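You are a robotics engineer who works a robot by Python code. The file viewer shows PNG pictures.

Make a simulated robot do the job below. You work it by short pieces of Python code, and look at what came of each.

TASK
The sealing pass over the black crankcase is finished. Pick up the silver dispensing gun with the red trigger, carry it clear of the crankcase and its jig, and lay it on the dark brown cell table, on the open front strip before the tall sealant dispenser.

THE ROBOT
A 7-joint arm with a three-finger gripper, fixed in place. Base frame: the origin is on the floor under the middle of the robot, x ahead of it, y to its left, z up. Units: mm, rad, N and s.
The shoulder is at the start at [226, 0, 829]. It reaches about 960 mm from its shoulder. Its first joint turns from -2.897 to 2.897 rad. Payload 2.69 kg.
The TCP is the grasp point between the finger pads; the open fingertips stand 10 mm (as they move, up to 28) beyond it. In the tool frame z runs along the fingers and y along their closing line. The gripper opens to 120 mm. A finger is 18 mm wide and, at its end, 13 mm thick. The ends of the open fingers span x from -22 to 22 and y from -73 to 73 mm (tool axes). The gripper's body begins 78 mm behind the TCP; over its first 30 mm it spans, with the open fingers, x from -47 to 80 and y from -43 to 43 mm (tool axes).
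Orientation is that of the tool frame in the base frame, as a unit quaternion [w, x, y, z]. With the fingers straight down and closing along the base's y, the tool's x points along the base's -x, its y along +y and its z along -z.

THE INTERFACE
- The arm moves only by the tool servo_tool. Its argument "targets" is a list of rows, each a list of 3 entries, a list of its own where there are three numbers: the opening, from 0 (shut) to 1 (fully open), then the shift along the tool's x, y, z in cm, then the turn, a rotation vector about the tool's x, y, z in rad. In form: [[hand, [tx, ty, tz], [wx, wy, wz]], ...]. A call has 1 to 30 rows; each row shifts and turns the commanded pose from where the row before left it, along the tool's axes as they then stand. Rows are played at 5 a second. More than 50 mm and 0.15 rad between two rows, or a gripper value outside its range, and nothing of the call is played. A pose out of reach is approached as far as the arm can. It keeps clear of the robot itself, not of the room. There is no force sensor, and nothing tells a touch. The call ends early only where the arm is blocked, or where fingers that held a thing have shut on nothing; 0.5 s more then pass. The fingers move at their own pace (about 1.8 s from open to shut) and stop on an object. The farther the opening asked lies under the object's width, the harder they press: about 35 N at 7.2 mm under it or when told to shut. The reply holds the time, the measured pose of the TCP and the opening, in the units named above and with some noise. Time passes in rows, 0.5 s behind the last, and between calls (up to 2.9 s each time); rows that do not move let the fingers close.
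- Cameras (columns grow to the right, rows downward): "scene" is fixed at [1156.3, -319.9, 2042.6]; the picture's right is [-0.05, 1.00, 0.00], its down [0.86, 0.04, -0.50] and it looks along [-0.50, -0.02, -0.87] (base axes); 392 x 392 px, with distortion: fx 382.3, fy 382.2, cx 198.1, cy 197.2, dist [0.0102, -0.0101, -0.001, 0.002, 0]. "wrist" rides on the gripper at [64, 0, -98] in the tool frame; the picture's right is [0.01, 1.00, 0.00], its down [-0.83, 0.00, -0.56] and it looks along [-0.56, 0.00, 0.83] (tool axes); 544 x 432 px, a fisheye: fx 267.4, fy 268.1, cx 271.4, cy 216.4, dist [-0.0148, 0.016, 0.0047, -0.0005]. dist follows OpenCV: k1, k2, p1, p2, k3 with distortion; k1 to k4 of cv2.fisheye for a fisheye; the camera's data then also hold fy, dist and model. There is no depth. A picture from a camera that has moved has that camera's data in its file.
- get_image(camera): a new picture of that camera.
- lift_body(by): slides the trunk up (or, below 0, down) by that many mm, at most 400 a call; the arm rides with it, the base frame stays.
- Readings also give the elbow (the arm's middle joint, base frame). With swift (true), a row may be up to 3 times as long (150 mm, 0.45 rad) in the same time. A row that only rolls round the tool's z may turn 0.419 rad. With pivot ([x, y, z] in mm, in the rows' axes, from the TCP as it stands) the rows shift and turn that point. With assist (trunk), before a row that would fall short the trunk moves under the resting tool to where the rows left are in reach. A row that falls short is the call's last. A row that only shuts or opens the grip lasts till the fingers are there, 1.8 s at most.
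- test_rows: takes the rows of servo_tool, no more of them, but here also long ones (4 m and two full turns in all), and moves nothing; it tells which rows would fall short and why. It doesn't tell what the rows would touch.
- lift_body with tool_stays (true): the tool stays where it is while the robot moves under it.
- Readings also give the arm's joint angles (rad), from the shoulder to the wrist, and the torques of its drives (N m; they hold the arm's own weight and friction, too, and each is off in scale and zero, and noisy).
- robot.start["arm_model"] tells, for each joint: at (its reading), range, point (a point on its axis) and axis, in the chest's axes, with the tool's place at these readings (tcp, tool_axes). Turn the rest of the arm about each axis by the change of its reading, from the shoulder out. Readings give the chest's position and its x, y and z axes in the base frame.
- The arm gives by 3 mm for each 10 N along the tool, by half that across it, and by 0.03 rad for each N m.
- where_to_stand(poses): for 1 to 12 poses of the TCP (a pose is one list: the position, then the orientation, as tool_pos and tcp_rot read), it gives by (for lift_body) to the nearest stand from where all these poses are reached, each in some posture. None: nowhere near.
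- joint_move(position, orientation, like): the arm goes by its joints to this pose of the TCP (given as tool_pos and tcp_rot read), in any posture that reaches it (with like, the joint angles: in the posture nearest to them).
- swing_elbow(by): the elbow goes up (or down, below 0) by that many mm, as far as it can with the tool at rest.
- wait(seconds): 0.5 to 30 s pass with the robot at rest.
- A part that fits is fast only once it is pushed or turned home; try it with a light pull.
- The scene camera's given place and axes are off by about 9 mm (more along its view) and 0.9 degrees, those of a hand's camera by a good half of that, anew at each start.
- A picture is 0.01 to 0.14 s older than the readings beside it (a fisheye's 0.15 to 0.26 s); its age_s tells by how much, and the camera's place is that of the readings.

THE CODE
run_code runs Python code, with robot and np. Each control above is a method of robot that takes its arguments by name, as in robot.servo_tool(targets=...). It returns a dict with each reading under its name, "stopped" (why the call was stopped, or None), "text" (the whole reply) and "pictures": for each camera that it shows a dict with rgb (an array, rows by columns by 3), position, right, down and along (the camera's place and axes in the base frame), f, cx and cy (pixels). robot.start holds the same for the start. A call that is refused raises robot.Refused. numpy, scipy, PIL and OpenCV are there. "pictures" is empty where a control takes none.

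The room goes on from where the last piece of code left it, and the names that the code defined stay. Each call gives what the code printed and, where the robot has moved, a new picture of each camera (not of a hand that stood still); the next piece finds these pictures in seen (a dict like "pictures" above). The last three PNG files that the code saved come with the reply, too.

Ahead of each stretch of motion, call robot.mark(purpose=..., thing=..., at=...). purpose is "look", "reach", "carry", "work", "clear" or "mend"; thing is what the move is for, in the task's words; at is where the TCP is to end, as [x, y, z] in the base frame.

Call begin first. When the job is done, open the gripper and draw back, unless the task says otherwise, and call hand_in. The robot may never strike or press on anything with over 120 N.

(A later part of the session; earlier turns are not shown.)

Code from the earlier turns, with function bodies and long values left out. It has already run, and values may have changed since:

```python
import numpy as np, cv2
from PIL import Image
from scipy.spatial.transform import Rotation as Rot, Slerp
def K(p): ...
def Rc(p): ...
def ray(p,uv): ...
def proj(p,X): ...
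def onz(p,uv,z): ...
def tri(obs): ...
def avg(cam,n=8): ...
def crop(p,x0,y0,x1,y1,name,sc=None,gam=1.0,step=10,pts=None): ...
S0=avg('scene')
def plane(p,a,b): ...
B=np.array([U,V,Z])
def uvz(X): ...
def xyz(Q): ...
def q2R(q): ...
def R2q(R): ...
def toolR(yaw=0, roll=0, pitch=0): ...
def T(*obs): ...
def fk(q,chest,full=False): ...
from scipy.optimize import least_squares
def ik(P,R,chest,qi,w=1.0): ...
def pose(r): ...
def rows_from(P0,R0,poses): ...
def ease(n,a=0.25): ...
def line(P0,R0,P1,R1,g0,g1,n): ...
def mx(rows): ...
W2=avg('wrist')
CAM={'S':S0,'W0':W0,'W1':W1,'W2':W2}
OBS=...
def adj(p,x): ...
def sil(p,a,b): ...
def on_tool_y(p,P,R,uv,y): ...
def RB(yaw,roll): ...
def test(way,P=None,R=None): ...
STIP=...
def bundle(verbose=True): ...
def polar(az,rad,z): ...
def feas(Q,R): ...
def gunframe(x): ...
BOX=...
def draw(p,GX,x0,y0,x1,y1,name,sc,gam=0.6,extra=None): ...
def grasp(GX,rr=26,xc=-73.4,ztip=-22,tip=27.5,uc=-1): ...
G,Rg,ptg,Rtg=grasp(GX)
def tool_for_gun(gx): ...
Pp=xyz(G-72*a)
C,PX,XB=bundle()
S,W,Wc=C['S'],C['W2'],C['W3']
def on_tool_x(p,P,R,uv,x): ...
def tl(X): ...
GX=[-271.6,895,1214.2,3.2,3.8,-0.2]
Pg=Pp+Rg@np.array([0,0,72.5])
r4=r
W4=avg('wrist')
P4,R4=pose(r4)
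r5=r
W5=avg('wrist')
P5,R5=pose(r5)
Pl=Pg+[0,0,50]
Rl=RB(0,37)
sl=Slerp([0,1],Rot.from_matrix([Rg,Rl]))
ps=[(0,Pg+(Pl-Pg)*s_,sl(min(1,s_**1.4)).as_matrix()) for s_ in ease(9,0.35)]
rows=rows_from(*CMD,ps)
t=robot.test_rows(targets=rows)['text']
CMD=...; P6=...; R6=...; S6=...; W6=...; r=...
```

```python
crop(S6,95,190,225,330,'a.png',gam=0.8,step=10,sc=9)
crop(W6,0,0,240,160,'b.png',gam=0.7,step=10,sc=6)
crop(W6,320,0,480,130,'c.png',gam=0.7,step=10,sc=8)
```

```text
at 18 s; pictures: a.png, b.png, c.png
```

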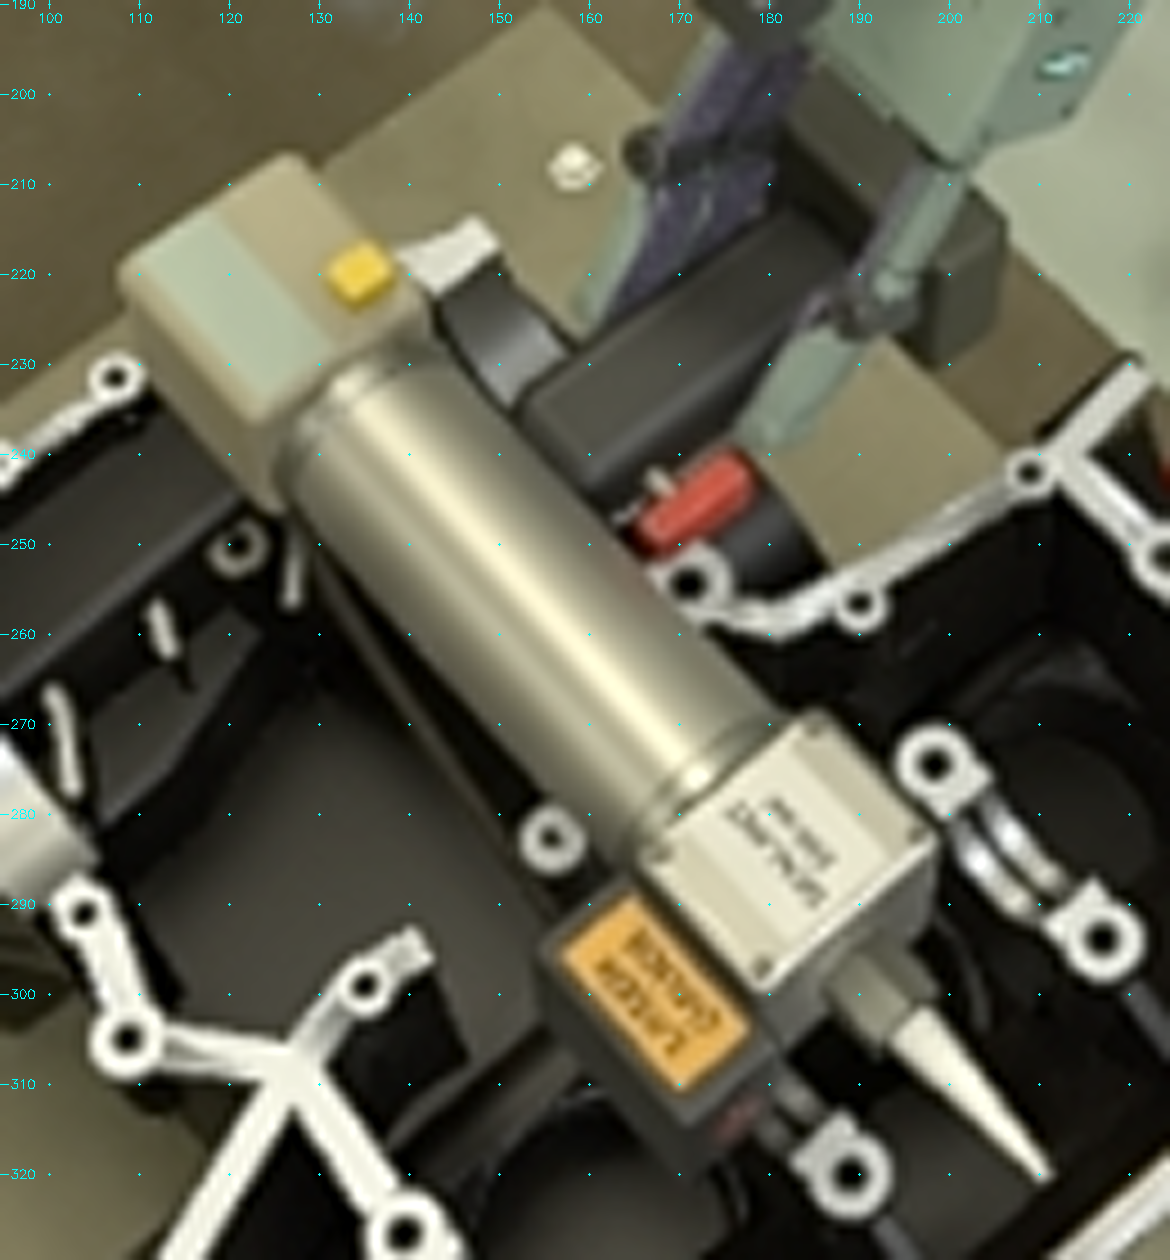

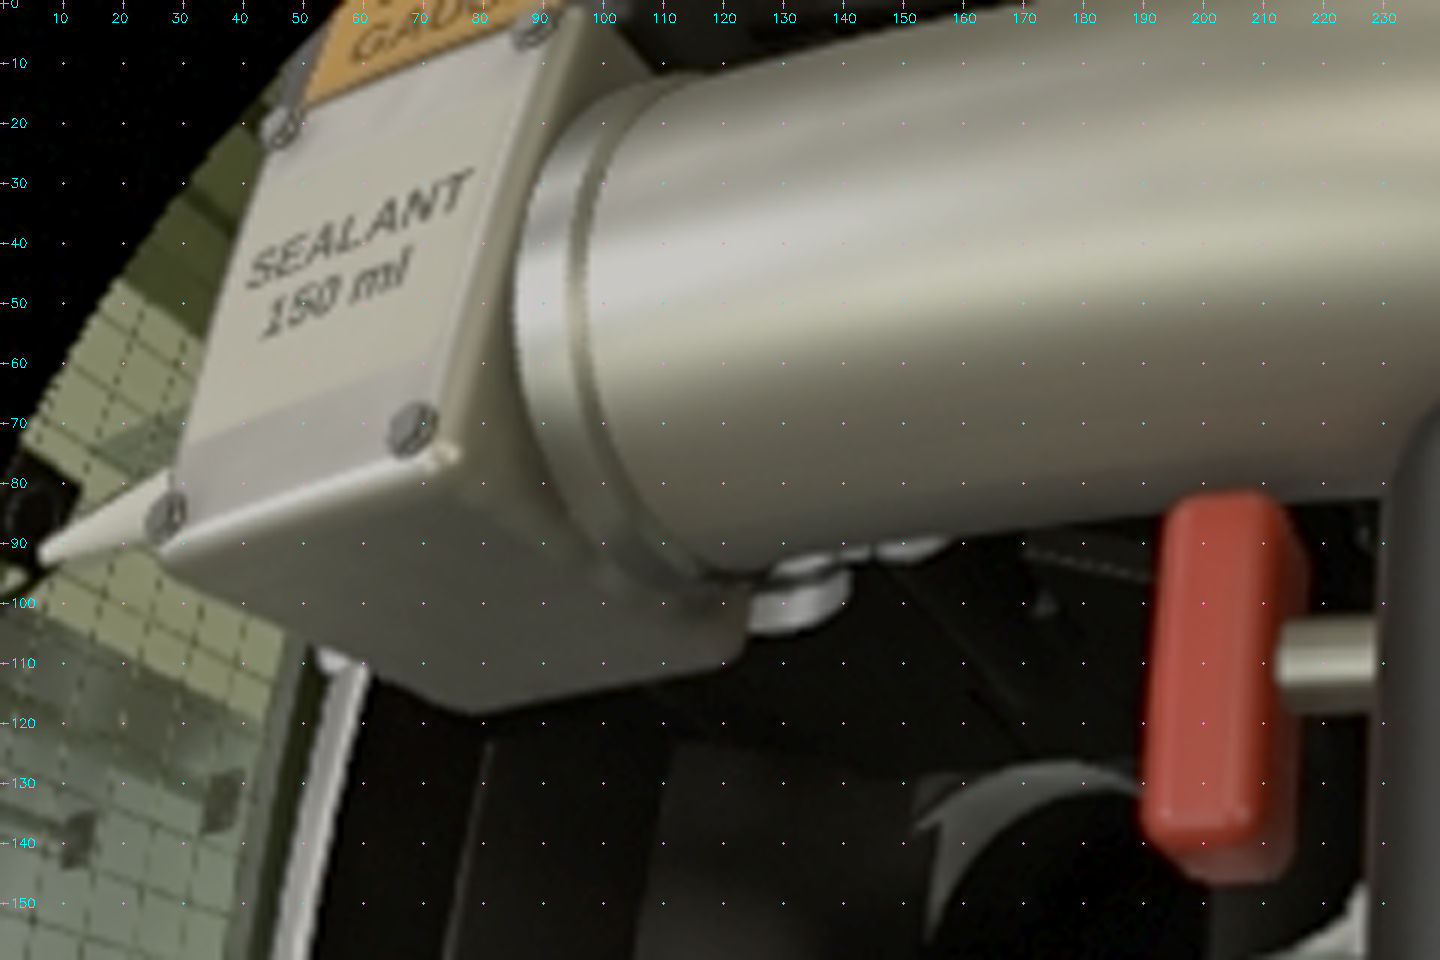

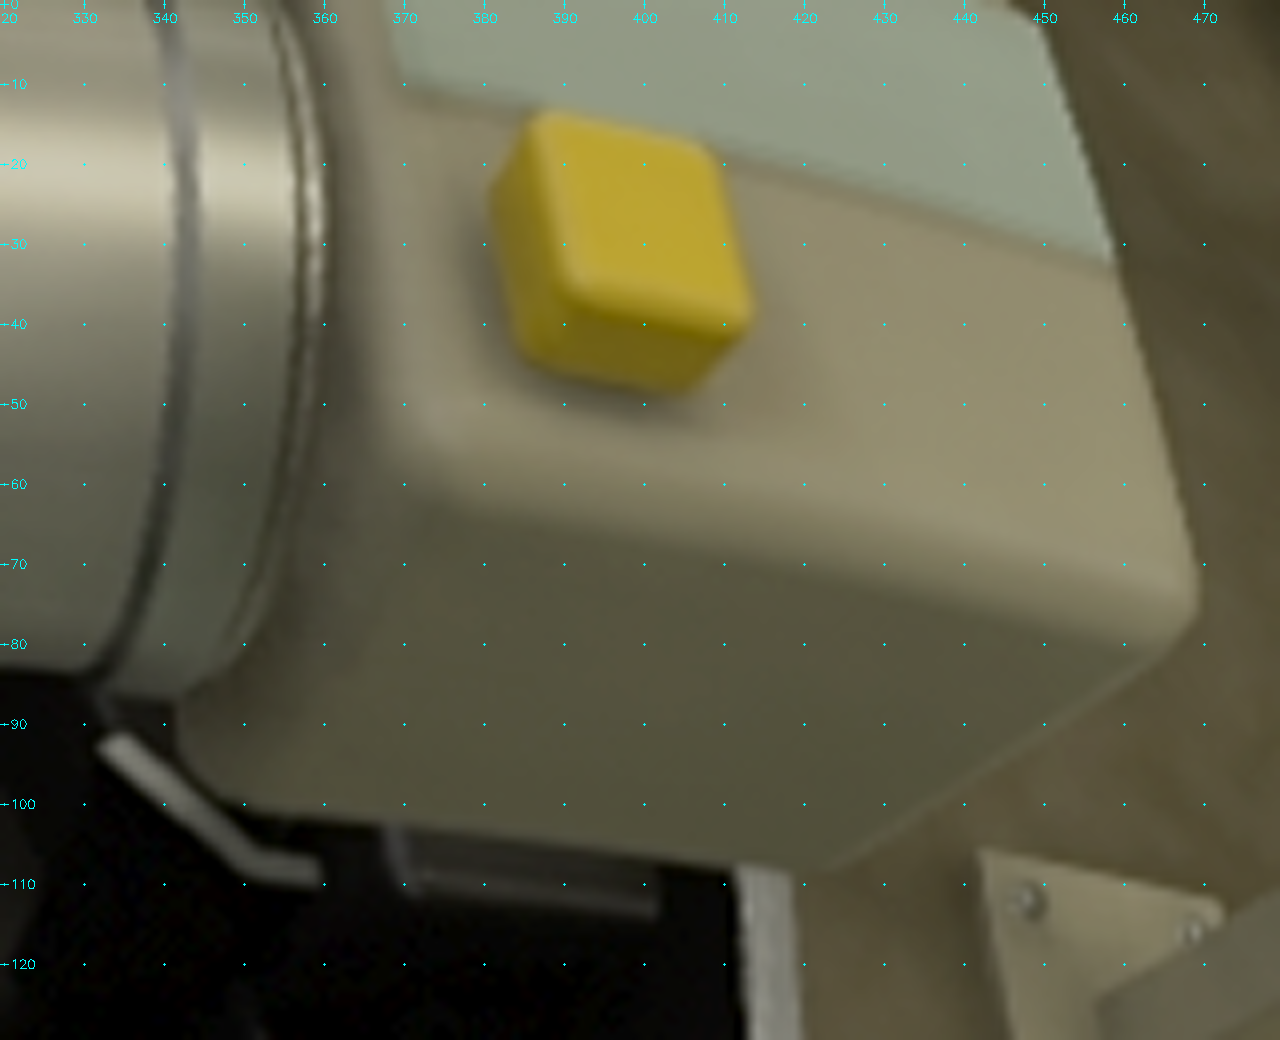

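```python
import itertools
O0,RG0=gunframe(GX)
GP={n:RG0.T@(uvz(PX[n])-O0) for n in ['sA','sB','sC','sD','ybtn']}
GP['stem']=RG0.T@(np.array([-295.3,851.4,1213.5])-O0)
GP['tip']=RG0.T@(uvz(tri([(S,(211.3,323)),(Wc,(56,73.5))])[0])-O0); print(GP)
CORN=np.array([c for b in BOX.values() for c in itertools.product(*b)]+[GP['tip']])
def fitgun(obs,x0):
    def f(x):
        O,R_=gunframe(x); return np.ravel([proj(p,xyz(O+R_@GP[n]))-uv for p,n,uv in obs])
    s=least_squares(f,x0); O,R_=gunframe(s.x); print('gun',s.x,'rms',np.sqrt(np.mean(s.fun**2)).round(2),'lowest',(CORN@R_.T+O)[:,2].min().round(1)); return s.x
W6a=adj(W6,XB[6:12])
WF=dict(sA=(27.2,85),sB=(68,70.8),sC=(46,20.7),sD=(88.3,4),ybtn=(399.3,27),stem=(221.5,110),tip=(6,92))
GX6=fitgun([(W6a,n,uv) for n,uv in WF.items()]+[(S,n,uv) for n,uv in dict(sA=(196.3,282),sB=(185,270.5),sC=(179.2,297),sD=(167.7,284.3),ybtn=(134.3,219),stem=(167.7,243),tip=(210.8,320.3)).items()],GX)
fitgun([(W6a,n,uv) for n,uv in WF.items()],GX6)
def inhand(gx,P,R):
    O,R_=gunframe(gx); return R_.T@(uvz(P)-O),R_.T@B@R
ptg,Rtg=inhand(GX6,P6,R6); print('tcp in gun',ptg,'tip low',ptg+Rtg@[-22,25,27.5],'single tip',ptg+Rtg@[9,-25,27.5],'bat corner in tool',Rtg.T@(np.array([25,-124,26])-ptg))
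def gunpts(P,R): return uvz(P+((CORN-ptg)@Rtg)@R.T)
from scipy.interpolate import CubicSpline
def spline(way,n,g=0,a=0.2):
    Q=np.array([w[0] for w in way],float); s=np.r_[0,np.cumsum(np.linalg.norm(np.diff(Q,axis=0),axis=1))]; s/=s[-1]
    cs=CubicSpline(s,Q,bc_type='natural'); sl=Slerp(s,Rot.from_matrix([w[1] for w in way]))
    return [(g,xyz(cs(min(t,1))),sl(min(t,1)).as_matrix()) for t in ease(n,a)]
way=[(uvz(CMD[0]),CMD[1]),(polar(2,660,1277),RB(0,39)),(polar(15,655,1277),RB(0,39)),(polar(27,660,1268),RB(0,39)),(polar(36,675,1215),RB(0,38)),(polar(41,700,1100),RB(0,37)),((335,690,970),RB(0,35.5)),((340,695,860),RB(0,34))]
ps=spline(way,30); rows=rows_from(*CMD,ps); print(mx(rows),robot.test_rows(targets=rows)['text'])
for g,P,R in ps[::2]:
    gp=gunpts(P,R); print(uvz(P),gp.min(0),gp.max(0))
```

```text
{'sA': array([-137.2,  -22.6,   26.6]), 'sB': array([-102.5,  -23.3,   27. ]), 'sC': array([-137.7,   22.9,   26.1]), 'sD': array([-102.8,   23.1,   26.8]), 'ybtn': array([ 53.4, -13.8,  34.2]), 'stem': array([-23.6, -43.6,   0.9]), 'tip': array([-206.6,   -0.7,   -1.9])}
gun [-272.8  896.5 1267.1   -0.2    4.    -0.7] rms 0.64 lowest 1230.8
gun [-272.8  896.4 1267.1   -0.2    3.9   -0.7] rms 0.8 lowest 1231.0
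tcp in gun [  1.7 -87.2   9.5] tip low [ 26.6 -90.5 -25.7] single tip [-23.6 -65.   -8.6] bat corner in tool [-22.   22.8 -34.1]
(np.float64(36.70454471426346), np.float64(0.00881340602179852)) every row is in reach
[-267.2  807.7 1270.4] [-474.5  745.5 1230.5] [-169.5  954.5 1295.8]
[-231.9  812.8 1272.6] [-439.2  750.5 1232.2] [-134.2  959.8 1299.1]
[-170.8  818.7 1275.9] [-378.1  756.3 1234.6] [ -73.1  966.1 1304.2]
[-100.1  816.1 1277.5] [-307.3  753.6 1235.6] [  -2.4  963.6 1306.7]
[ -29.6  802.7 1277.1] [-236.9  740.2 1235.3] [  68.1  950.2 1306.4]
[  39.8  783.2 1277.1] [-167.5  720.7 1235.3] [ 137.5  930.7 1306.4]
[ 107.4  760.2 1273.8] [ -99.9  697.7 1232. ] [ 205.1  907.7 1303.1]
[ 172.7  733.6 1257.5] [ -34.6  671.1 1216. ] [ 270.4  881.  1286.2]
[ 230.   708.5 1221.9] [  22.7  646.1 1181. ] [ 327.7  855.7 1249.4]
[ 271.1  693.4 1166.4] [  63.8  631.1 1126. ] [ 368.8  840.4 1192.7]
[ 299.7  687.7 1099.4] [  92.5  625.6 1059.6] [ 397.4  834.6 1124.7]
[ 322.2  687.7 1030.8] [115.  625.7 991.8] [ 419.9  834.2 1054.5]
[336.1 690.4 961.5] [128.8 628.6 923.3] [433.8 836.5 983.6]
[339.7 693.1 900.3] [132.5 631.6 863. ] [437.4 838.9 920.7]
[340.  694.8 864.7] [132.7 633.3 827.9] [437.7 840.3 884.1]
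at 18 s; pictures: scene, wrist
```

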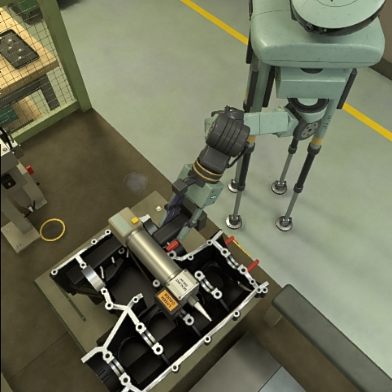

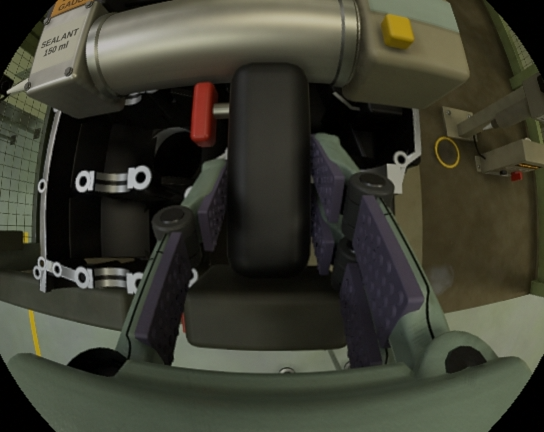

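```python
for z in [1000,1100,1150,1200,1300]:
    print(z,uvz(onz(S,[(20,144),(23,155),(13,141),(18,163),(10,151),(0,127)],z))[:,:2].round().tolist(),'|',uvz(onz(W,[(272,346),(262,334),(290,360),(287,325),(302,335),(279,348)],z))[:,:2].round().tolist())
crop(S0,0,115,70,235,'a.png',gam=0.7,step=10,sc=9)
crop(W2,240,280,390,380,'b.png',gam=0.7,step=10,sc=8)
crop(W6,430,20,544,200,'c.png',gam=0.7,step=10,sc=6)
```

```text
1000 [[426.0, 928.0], [377.0, 944.0], [454.0, 940.0], [359.0, 973.0], [422.0, 968.0], [541.0, 943.0]] | [[743.0, 1142.0], [556.0, 1082.0], [1163.0, 1309.0], [677.0, 1248.0], [968.0, 1404.0], [838.0, 1195.0]]
1100 [[328.0, 939.0], [284.0, 953.0], [353.0, 949.0], [268.0, 979.0], [324.0, 975.0], [432.0, 951.0]] | [[470.0, 1031.0], [328.0, 985.0], [790.0, 1158.0], [420.0, 1112.0], [641.0, 1230.0], [542.0, 1071.0]]
1150 [[279.0, 944.0], [237.0, 958.0], [303.0, 953.0], [222.0, 982.0], [276.0, 978.0], [377.0, 956.0]] | [[333.0, 975.0], [213.0, 936.0], [603.0, 1083.0], [291.0, 1043.0], [478.0, 1143.0], [394.0, 1009.0]]
1200 [[230.0, 949.0], [191.0, 962.0], [252.0, 958.0], [176.0, 985.0], [227.0, 981.0], [323.0, 960.0]] | [[197.0, 920.0], [99.0, 888.0], [416.0, 1007.0], [162.0, 975.0], [314.0, 1056.0], [246.0, 947.0]]
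1300 [[132.0, 959.0], [98.0, 971.0], [152.0, 967.0], [85.0, 991.0], [129.0, 988.0], [214.0, 969.0]] | [[-77.0, 808.0], [-130.0, 791.0], [43.0, 856.0], [-95.0, 838.0], [-13.0, 882.0], [-50.0, 823.0]]
at 18 s; pictures: a.png, b.png, c.png
```

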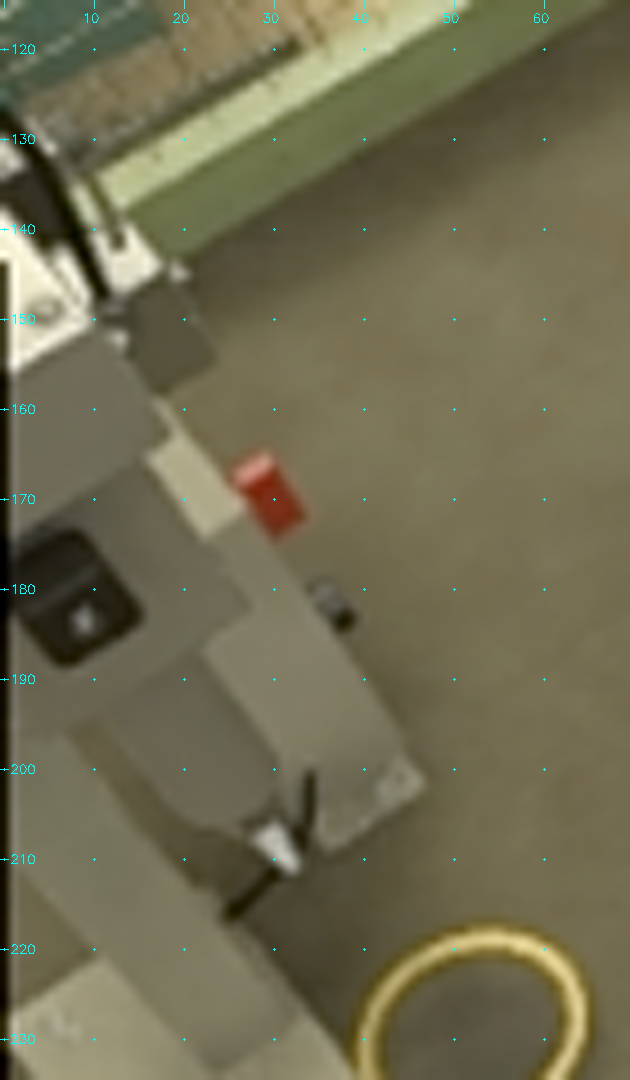

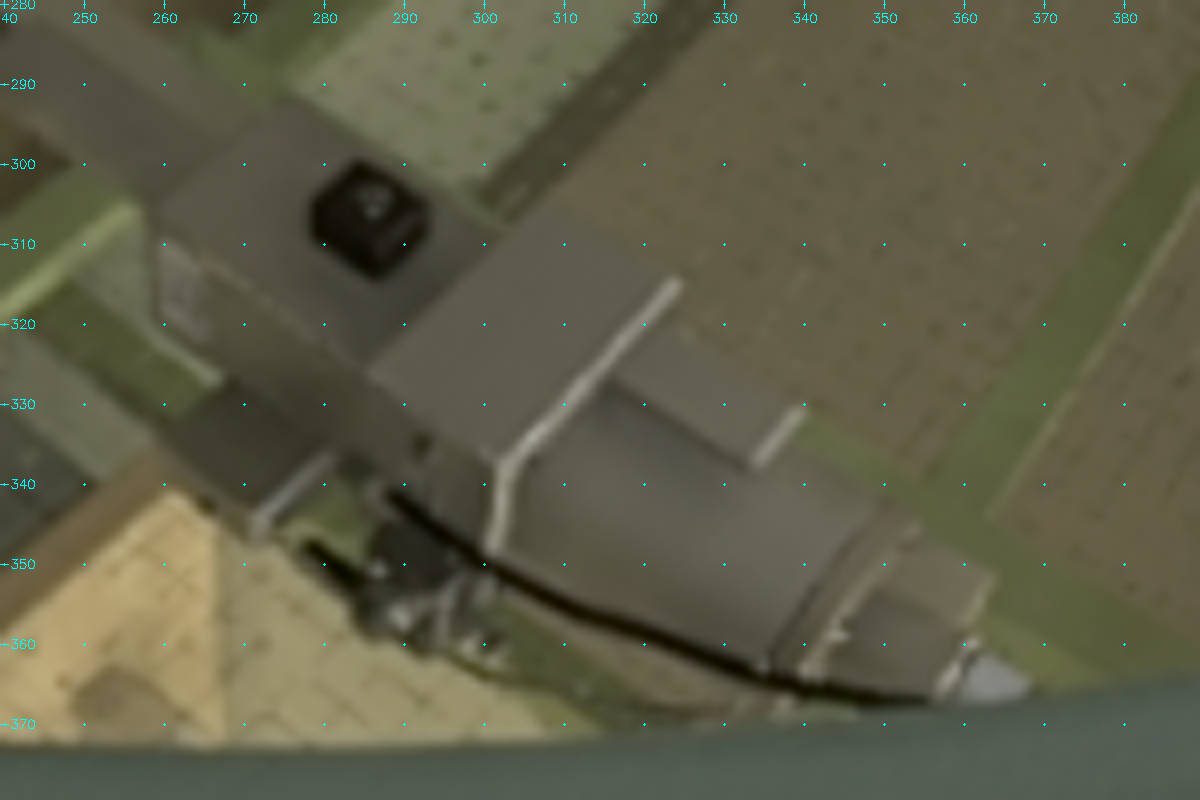

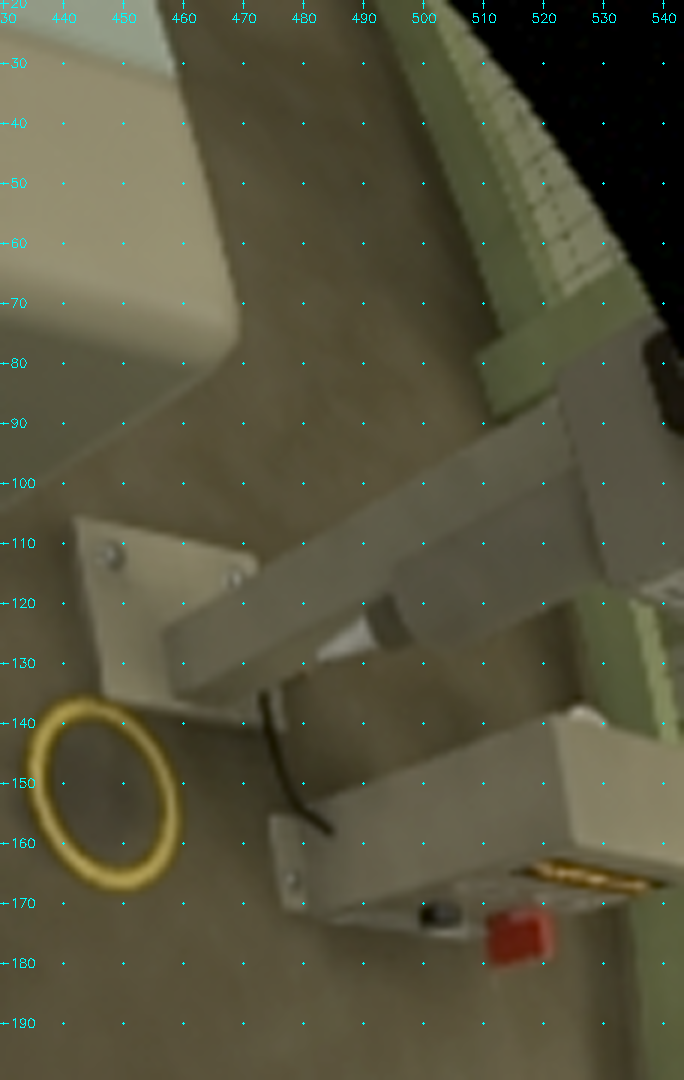

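```python
robot.mark(purpose="carry",thing="silver dispensing gun",at=xyz((340,695,779)).tolist())
r=robot.servo_tool(targets=rows); print(r['text'],r['stopped']); CMD=(ps[-1][1],ps[-1][2]); r7=r
W7=avg('wrist'); S7=avg('scene'); P7,R7=pose(r7); print(uvz(P7),CMD[1].T@(P7-CMD[0]),np.degrees(Rot.from_matrix(CMD[1].T@R7).as_rotvec()))
crop(W7,0,0,544,432,'a.png',gam=0.65,step=20,sc=3,pts=list(WF.values()))
crop(S7,0,90,180,260,'b.png',gam=0.8,step=10,sc=7)
```

```text
time: 24.1
tool_pos: [252.5, -732.5, 858.3]
tcp_rot: [0.108, 0.884, -0.365, 0.272]
finger_gap: 38.0
joint angles: [2.033, 1.15, -0.703, 1.138, -2.121, 1.527, -0.461]
joint torques: [0.0, 27.73, 14.73, 11.33, 1.21, -3.33, 0.12]
elbow: [95.3, -313.8, 910.3]
joints allow a turn about the tool's z of: [3.665, -0.873]
trunk travel left (down, up): [-611.0, 2.0]
chest position: [126.0, 0.1, 1033.6]
chest axes: [[1.0, 0.0, -0.0004], [0.0, 1.0, 0.0011], [0.0004, -0.0011, 1.0]] None
[339.4 696.5 858.3] [ 0.3 -0.6  2.2] [0.5 0.  0. ]
at 24 s; pictures: scene, wrist, a.png, b.png
```

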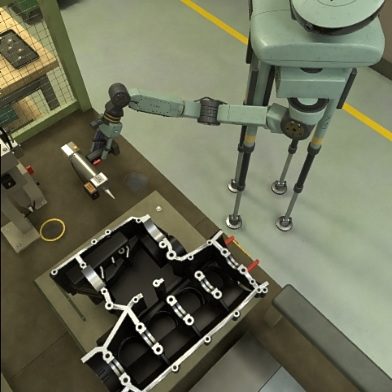

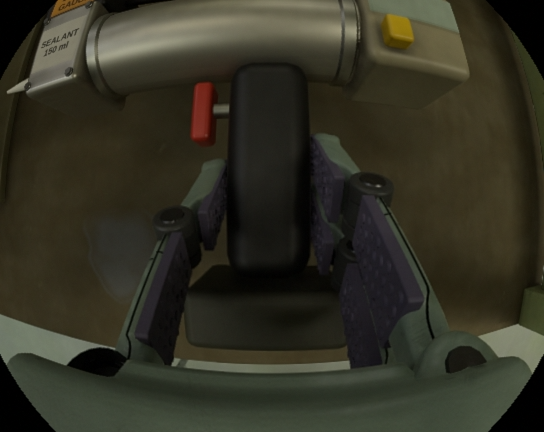

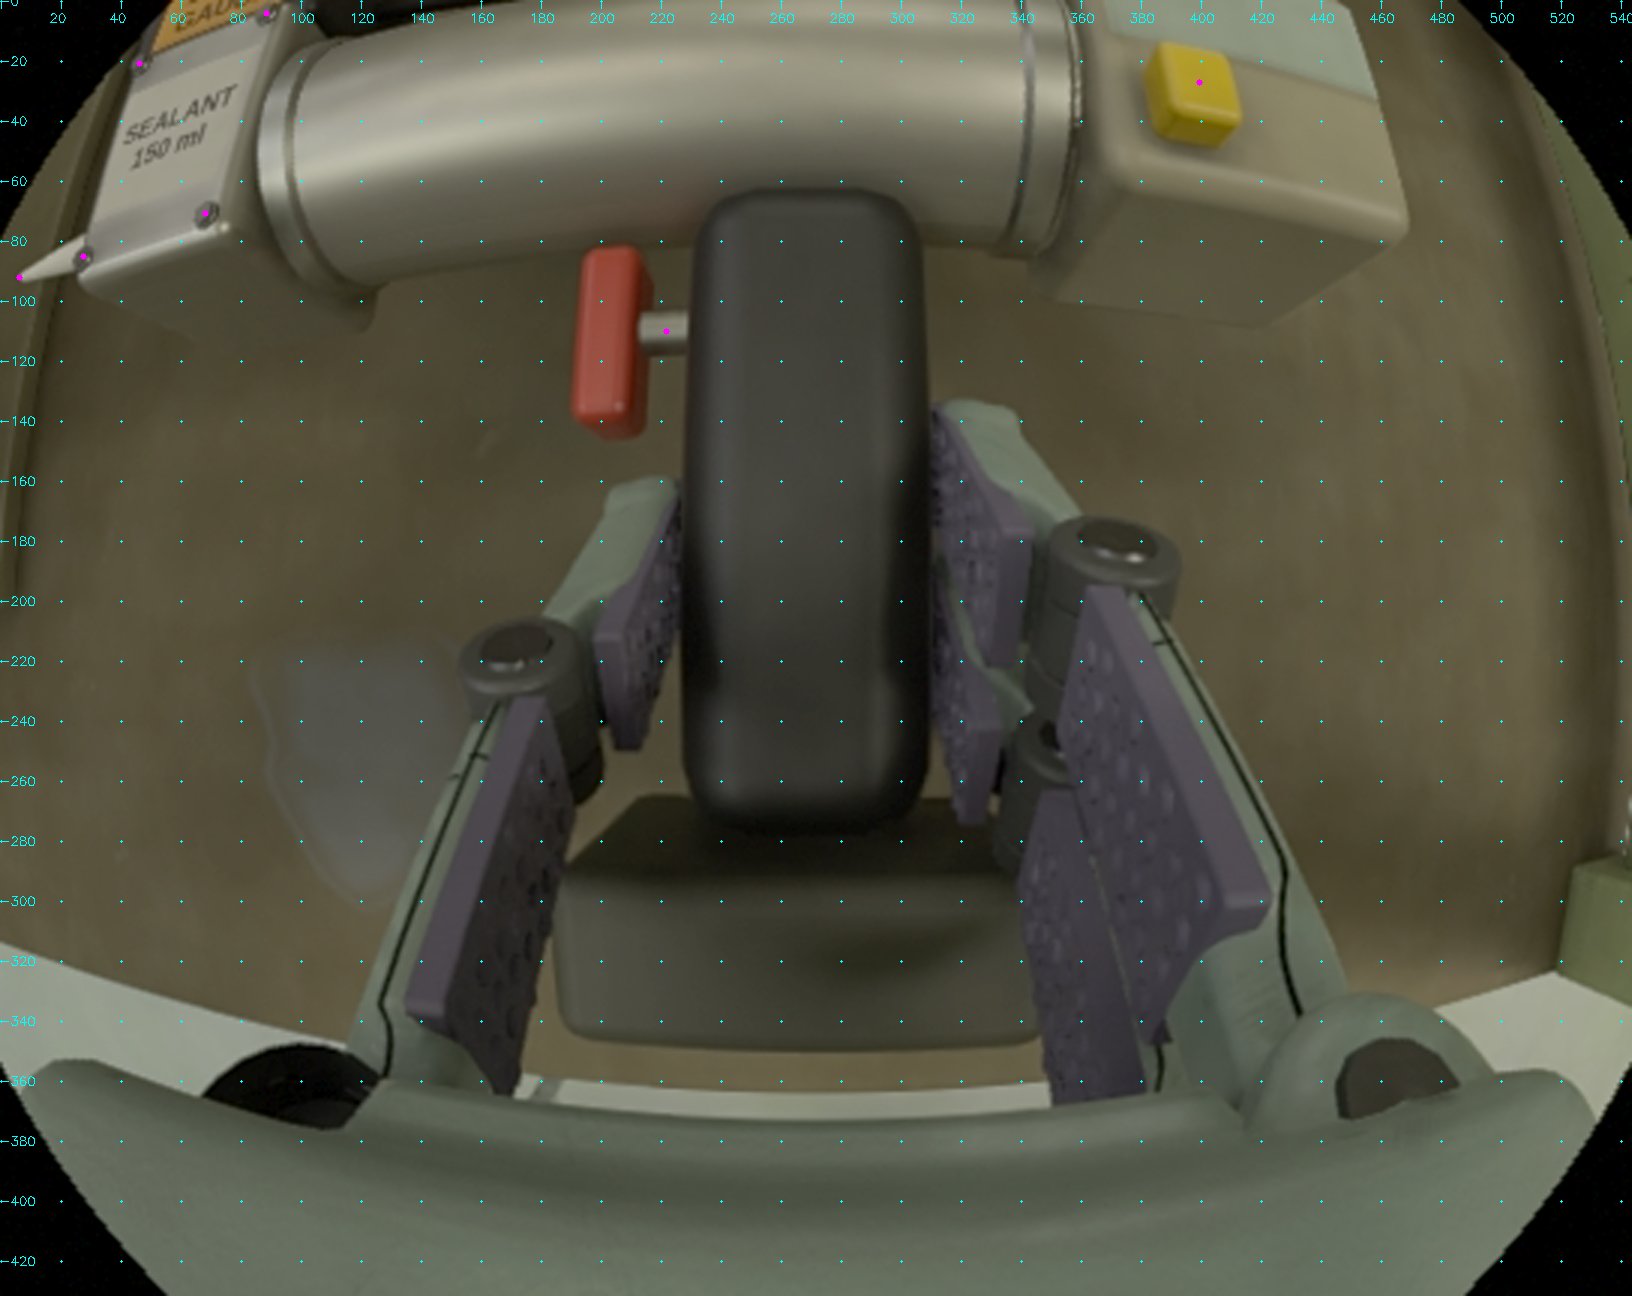

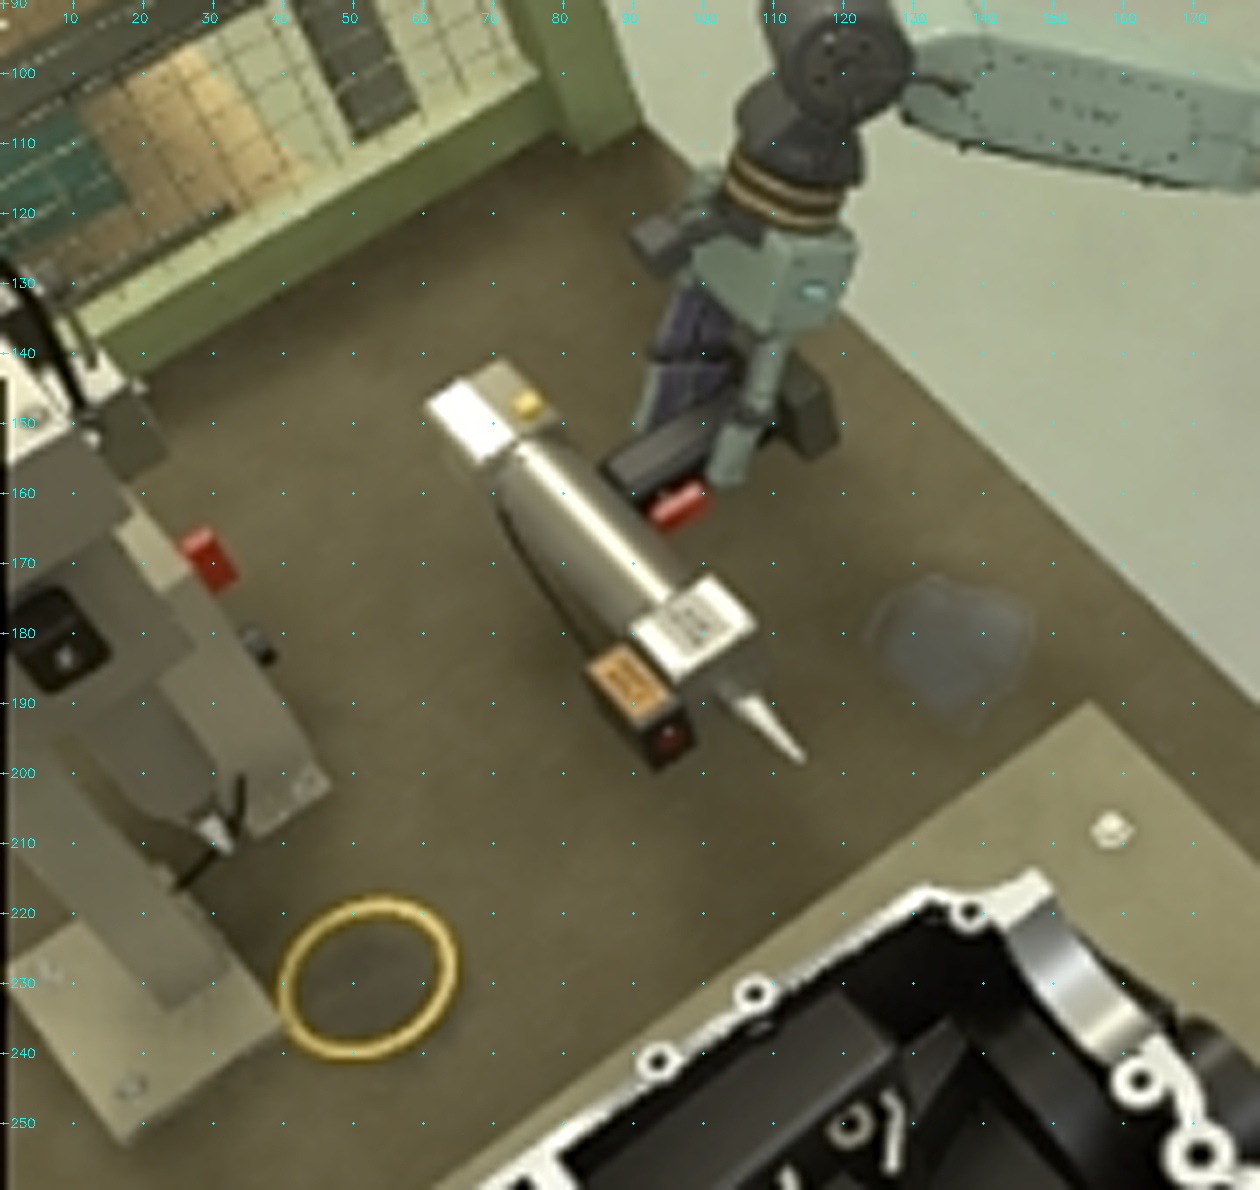

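```python
def gunworld(n,P,R): return P+R@(Rtg.T@(GP[n]-ptg))
GP['fc']=np.mean([GP[k] for k in['sA','sB','sC','sD']],0)
for n,uv in dict(ybtn=(75,146.6),tip=(114.4,198.4),fc=(98.7,179.1)).items():
    print(n,proj(S,gunworld(n,P7,R7)),uv); STIP+= [(gunworld(n,P7,R7),uv)]*2
CAM['W7']=W7
OBS['fpost']=dict(S=(91.3,107.5),W7=(518,323))
OBS['tstain1']=dict(S=(147.2,180.7),W7=(122,303),W3=(445,261.5))
C,PX2,XB2=bundle(False); S=C['S']; W7a=C['W7']
for n in ['fpost','tstain1','ring','tc','bc2','postf','h1']: print(n,uvz(PX2[n]))
n,d=plane(S,(92,108),(179,190.5))
for uv in [(0,313.5),(60,334),(100,346),(270,363.5),(480,335.5),(517,323)]:
    rr=ray(W7a,uv); t=(d-n@W7a['position'])/(n@rr); print(uv,uvz(W7a['position']+t*rr))
def ortho(p,z,u0=130,u1=290,v0=530,v1=730,res=0.5):
    uu,vv=np.meshgrid(np.arange(u0,u1,res),np.arange(v1,v0,-res))
    uv=proj(p,xyz(np.c_[uu.ravel(),vv.ravel(),np.full(uu.size,z)])).astype(np.float32)
    im=cv2.remap(p['rgb'],uv[:,0].reshape(uu.shape),uv[:,1].reshape(uu.shape),cv2.INTER_CUBIC)
    im=np.clip((im.astype(float)-20)*2.6,0,255).astype(np.uint8); im[::40,::4]=255; im[::4,::40]=255; return im
Image.fromarray(np.vstack([np.hstack([ortho(p,z) for p in [S,C['W3'],adj(W4,XB2[6:12]),W7a]]) for z in [740,750,760]])).save('a.png')
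```

```text
ybtn [ 74.4 146. ] (75, 146.6)
tip [113.6 196.7] (114.4, 198.4)
fc [ 98.  177.5] (98.7, 179.1)
cost 66.68620510133415 scene [ 5.7 -1.   6.4] [0.6 0.1 0.2] wrist [0.4 5.3 6.7] [-0.1 -0.1  0.3] pad [0.1 2.1 0.1 0.4] padres 2.6375543359572475 [array([-1.3, -0.3]), array([-1.9, -0. ]), array([ 0.8, -0.8]), array([0.8, 0.4]), array([-0. ,  0.4]), array([-0. ,  0.4]), array([-0.4, -1. ]), array([-0.4, -1. ]), array([-0.2, -0.8]), array([-0.2, -0.8])]
fpost [649.7 557.1 748.3]
tstain1 [189.9 604.4 743.4]
ring [ 240.8 1016.6  742. ]
tc [-971.1  554.8  741.7]
bc2 [-466.2  726.3  736.2]
postf [-517.4  629.4  753.8]
h1 [-436.2  753.  1191.1]
(0, 313.5) [-34.9 555.9 753.3]
(60, 334) [100.2 557.3 756. ]
(100, 346) [166.8 560.2 763. ]
(270, 363.5) [337.2 555.6 749.3]
(480, 335.5) [574.3 556.7 750.4]
(517, 323) [655.7 554.  742.3]
at 24 s; pictures: a.png
```

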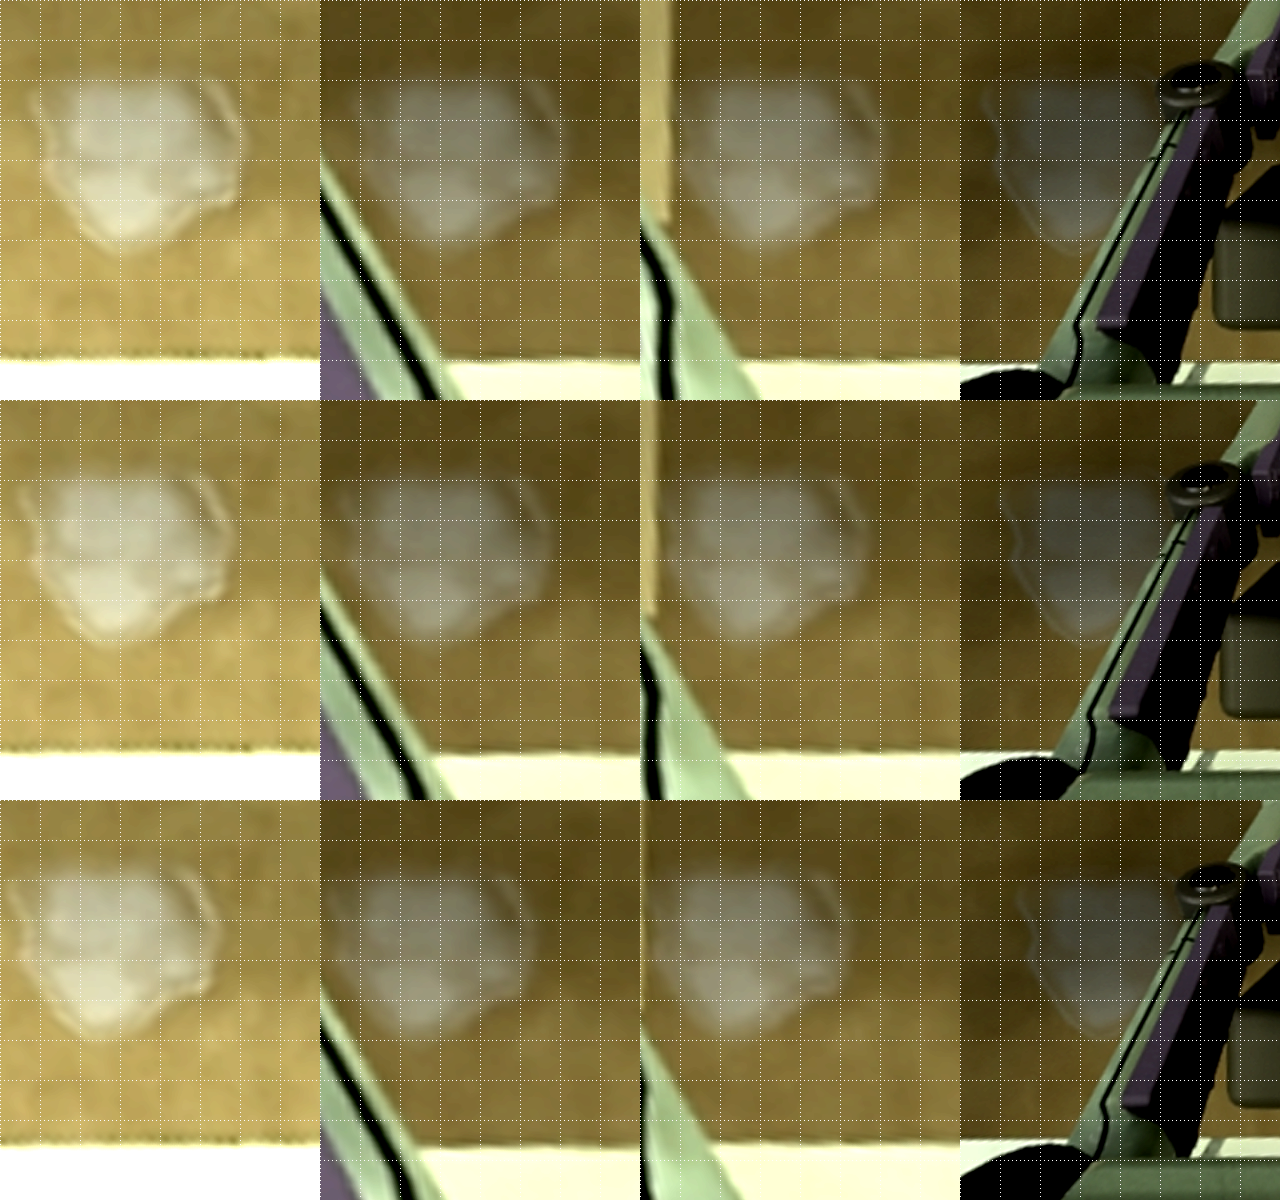

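```python
Pf=xyz((340,695,779.5)); Rf=RB(0,33)
gp=gunpts(Pf,Rf); print([ (n,gp[8*i:8*i+8,2].min().round(1)) for i,n in enumerate(BOX)])
sl=Slerp([0,1],Rot.from_matrix([CMD[1],Rf]))
ss=np.cumsum([4,10,14,14,12,9,6.5,4.5,3,2,1.5]); ss=ss/ss[-1]
ps=[(0,CMD[0]+(Pf-CMD[0])*s_,sl(min(1,s_*1.2)).as_matrix()) for s_ in ss]
rows=rows_from(*CMD,ps); t=robot.test_rows(targets=rows)['text']; print(t)
if t.startswith('every'):
    r=robot.servo_tool(targets=rows); print(r['text'],r['stopped']); CMD=(Pf,Rf); r8=r
    W8=avg('wrist'); S8=avg('scene'); P8,R8=pose(r8); print(uvz(P8),Rf.T@(P8-Pf),np.degrees(Rot.from_matrix(Rf.T@R8).as_rotvec()))
    crop(W8,0,0,544,432,'a.png',gam=0.65,step=20,sc=3,pts=list(WF.values()))
    Image.fromarray(np.vstack([np.hstack([ortho(p,z) for p in [S,W7a,adj(W8,XB2[6:12])]]) for z in [738,743,748]])).save('b.png')
```

```text
[('front', np.float64(742.5)), ('rear', np.float64(744.3)), ('laser', np.float64(747.6)), ('handle', np.float64(754.9)), ('bat', np.float64(743.8)), ('trig', np.float64(762.9))]
every row is in reach
time: 26.4
tool_pos: [252.5, -731.9, 781.8]
tcp_rot: [0.105, 0.887, -0.368, 0.258]
finger_gap: 38.0
joint angles: [2.04, 1.058, -0.754, 1.112, -2.164, 1.438, -0.504]
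joint torques: [-0.13, 23.84, 12.09, 9.9, 1.09, -3.19, -0.13]
elbow: [100.8, -300.4, 879.8]
joints allow a turn about the tool's z of: [3.84, -0.873]
trunk travel left (down, up): [-611.0, 2.0]
chest position: [126.0, 0.4, 1033.7]
chest axes: [[1.0, 0.0, -0.0003], [0.0, 1.0, 0.0006], [0.0003, -0.0006, 1.0]] None
[339.  696.1 781.8] [ 2.2 -1.  -1.3] [ 0.2 -0.6  0.1]
at 26 s; pictures: scene, wrist, a.png, b.png
```

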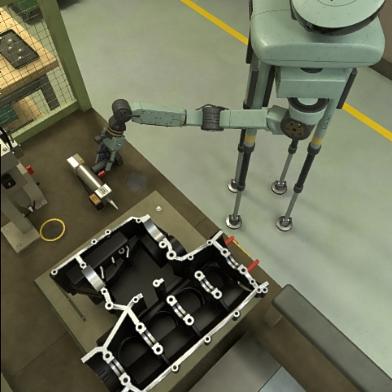

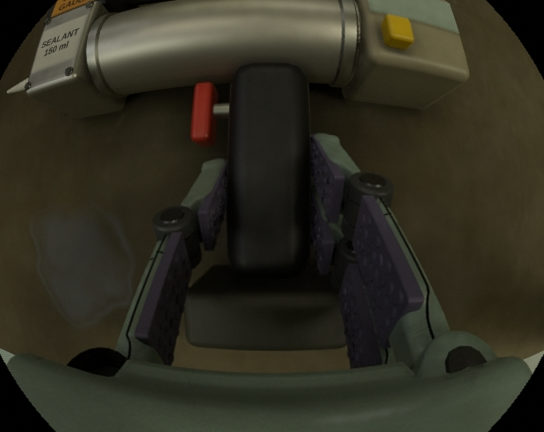

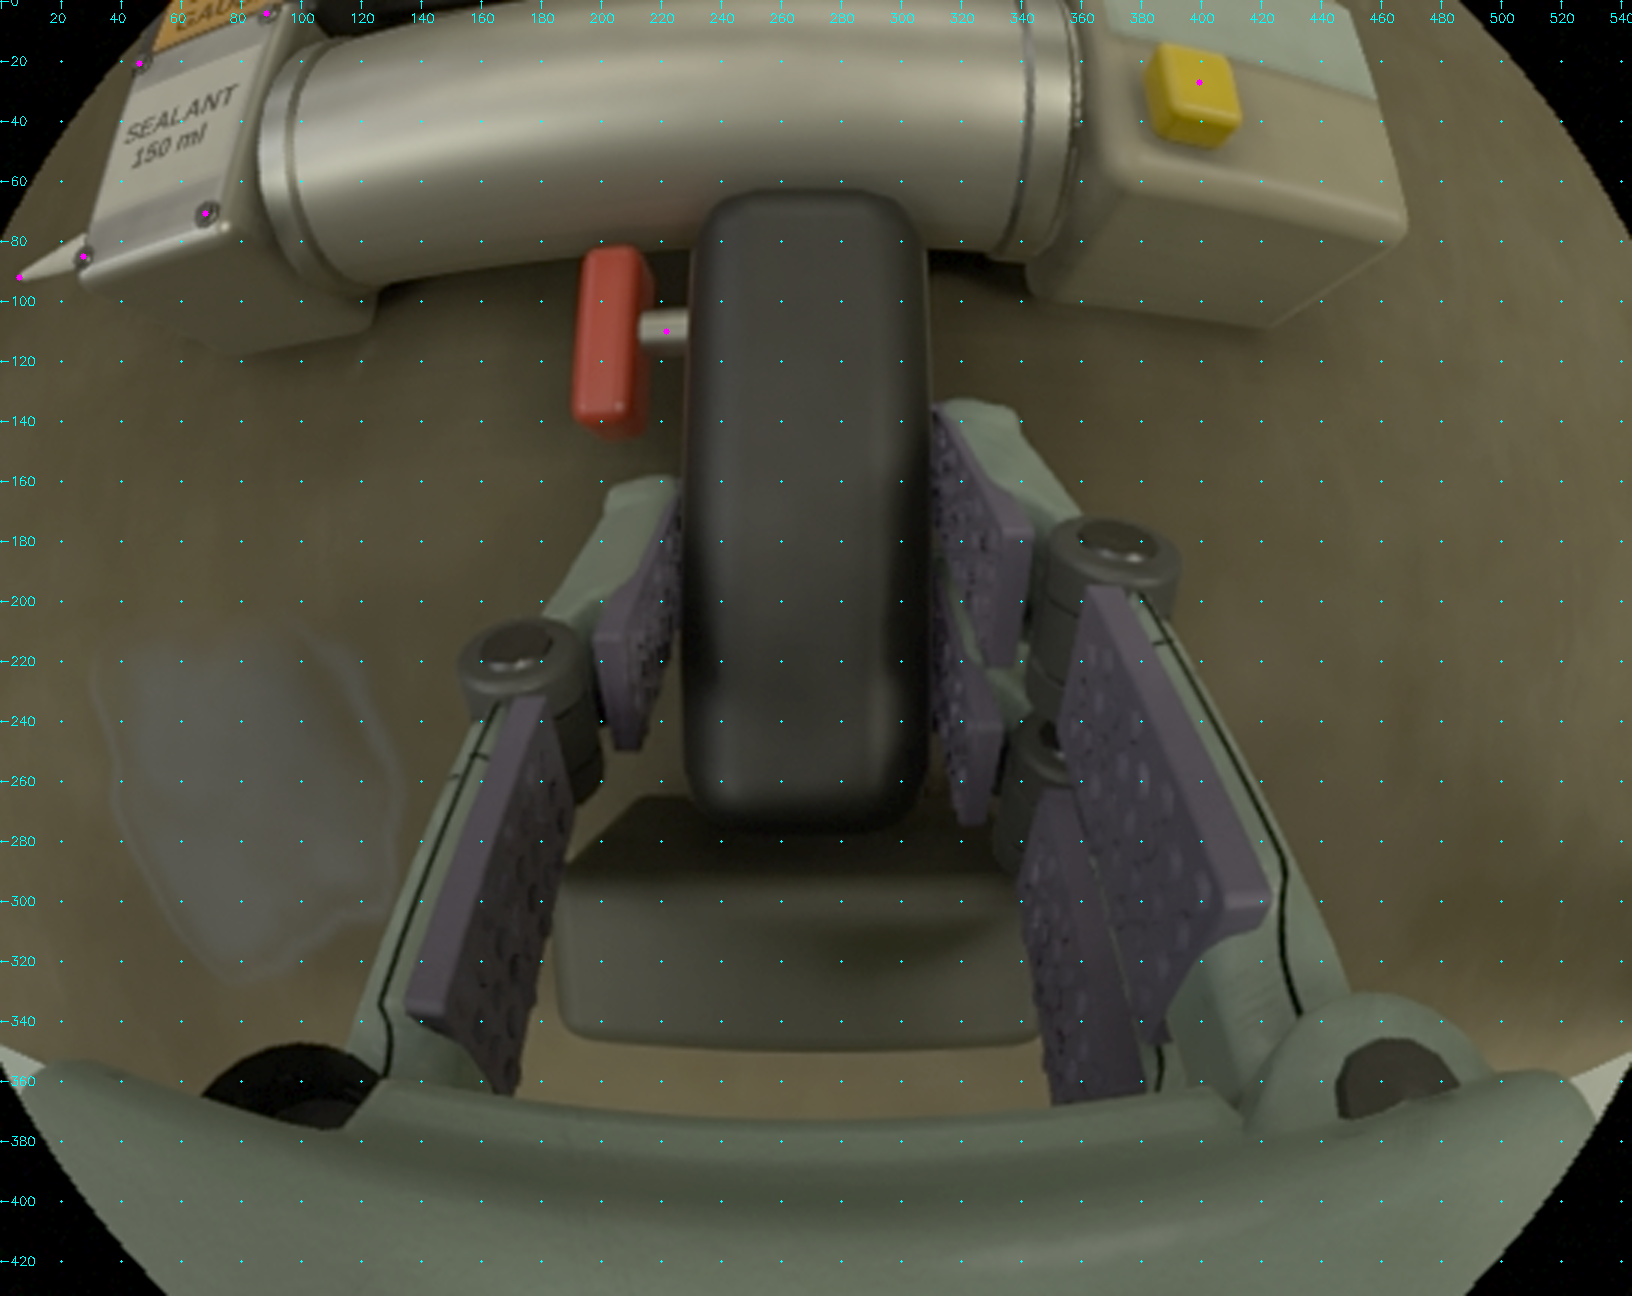

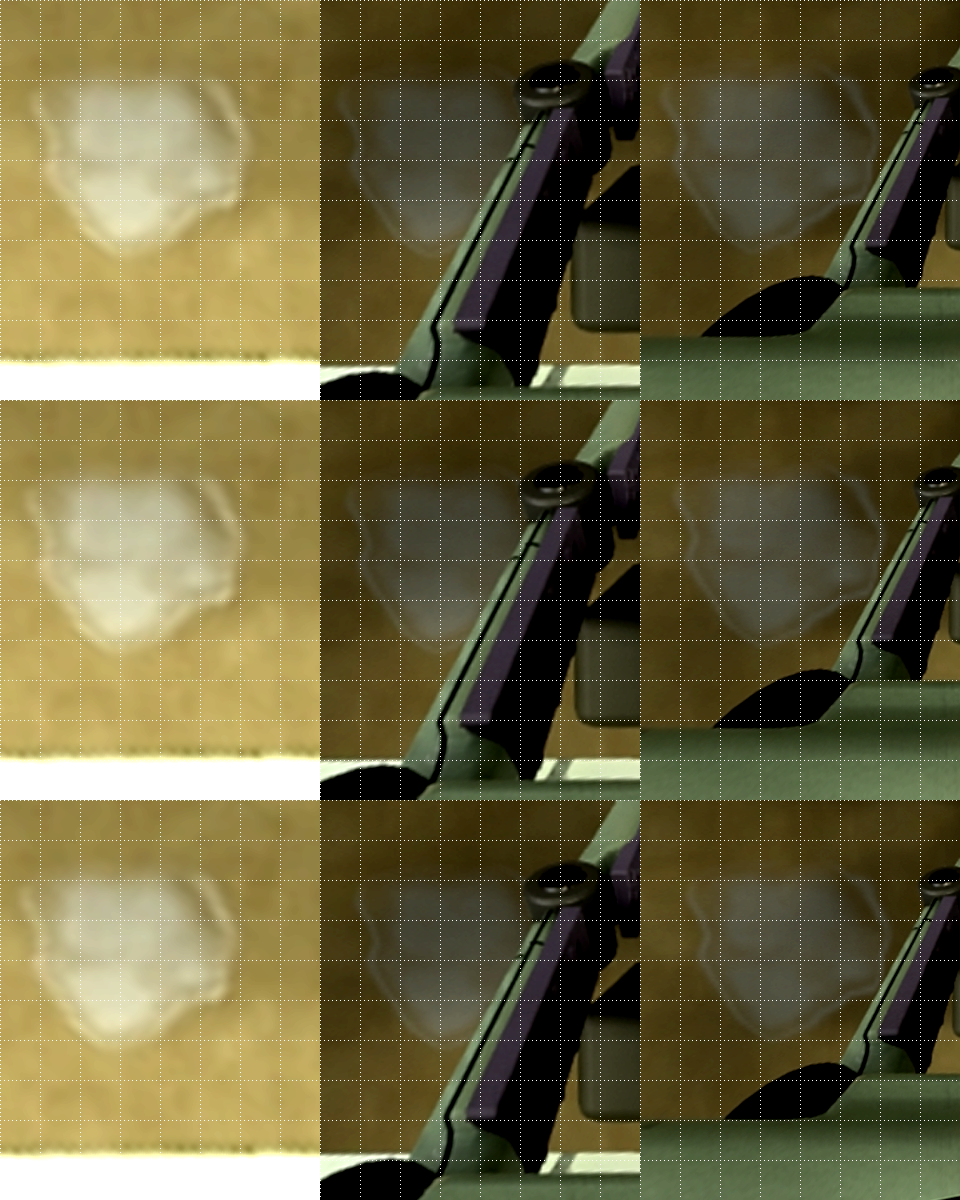

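```python
Pf=xyz((340,695,773))
rows=rows_from(*CMD,line(*CMD,Pf,Rf,0,0,3))
r=robot.servo_tool(targets=rows); print(r['text'],r['stopped']); CMD=(Pf,Rf); r9=r
W9=avg('wrist'); P9,R9=pose(r9); print(uvz(P9),Rf.T@(P9-Pf),np.degrees(Rot.from_matrix(Rf.T@R9).as_rotvec()))
crop(W9,0,0,544,432,'a.png',gam=0.65,step=20,sc=3,pts=list(WF.values()))
```

```text
time: 27.2
tool_pos: [252.5, -731.7, 781.9]
tcp_rot: [0.106, 0.887, -0.367, 0.26]
finger_gap: 38.0
joint angles: [2.042, 1.056, -0.756, 1.114, -2.164, 1.435, -0.508]
joint torques: [0.66, 17.68, 7.36, 4.96, 0.43, -1.34, -0.11]
elbow: [97.7, -300.4, 877.8]
joints allow a turn about the tool's z of: [3.84, -0.873]
trunk travel left (down, up): [-611.0, 2.0]
chest position: [126.2, -0.2, 1035.6]
chest axes: [[1.0, 0.0, 0.0], [0.0, 1.0, -0.0004], [0.0, 0.0004, 1.0]] None
[338.8 695.9 781.9] [ 5.6 -1.2 -7. ] [ 0.2 -0.4  0. ]
at 27 s; pictures: scene, wrist, a.png
```

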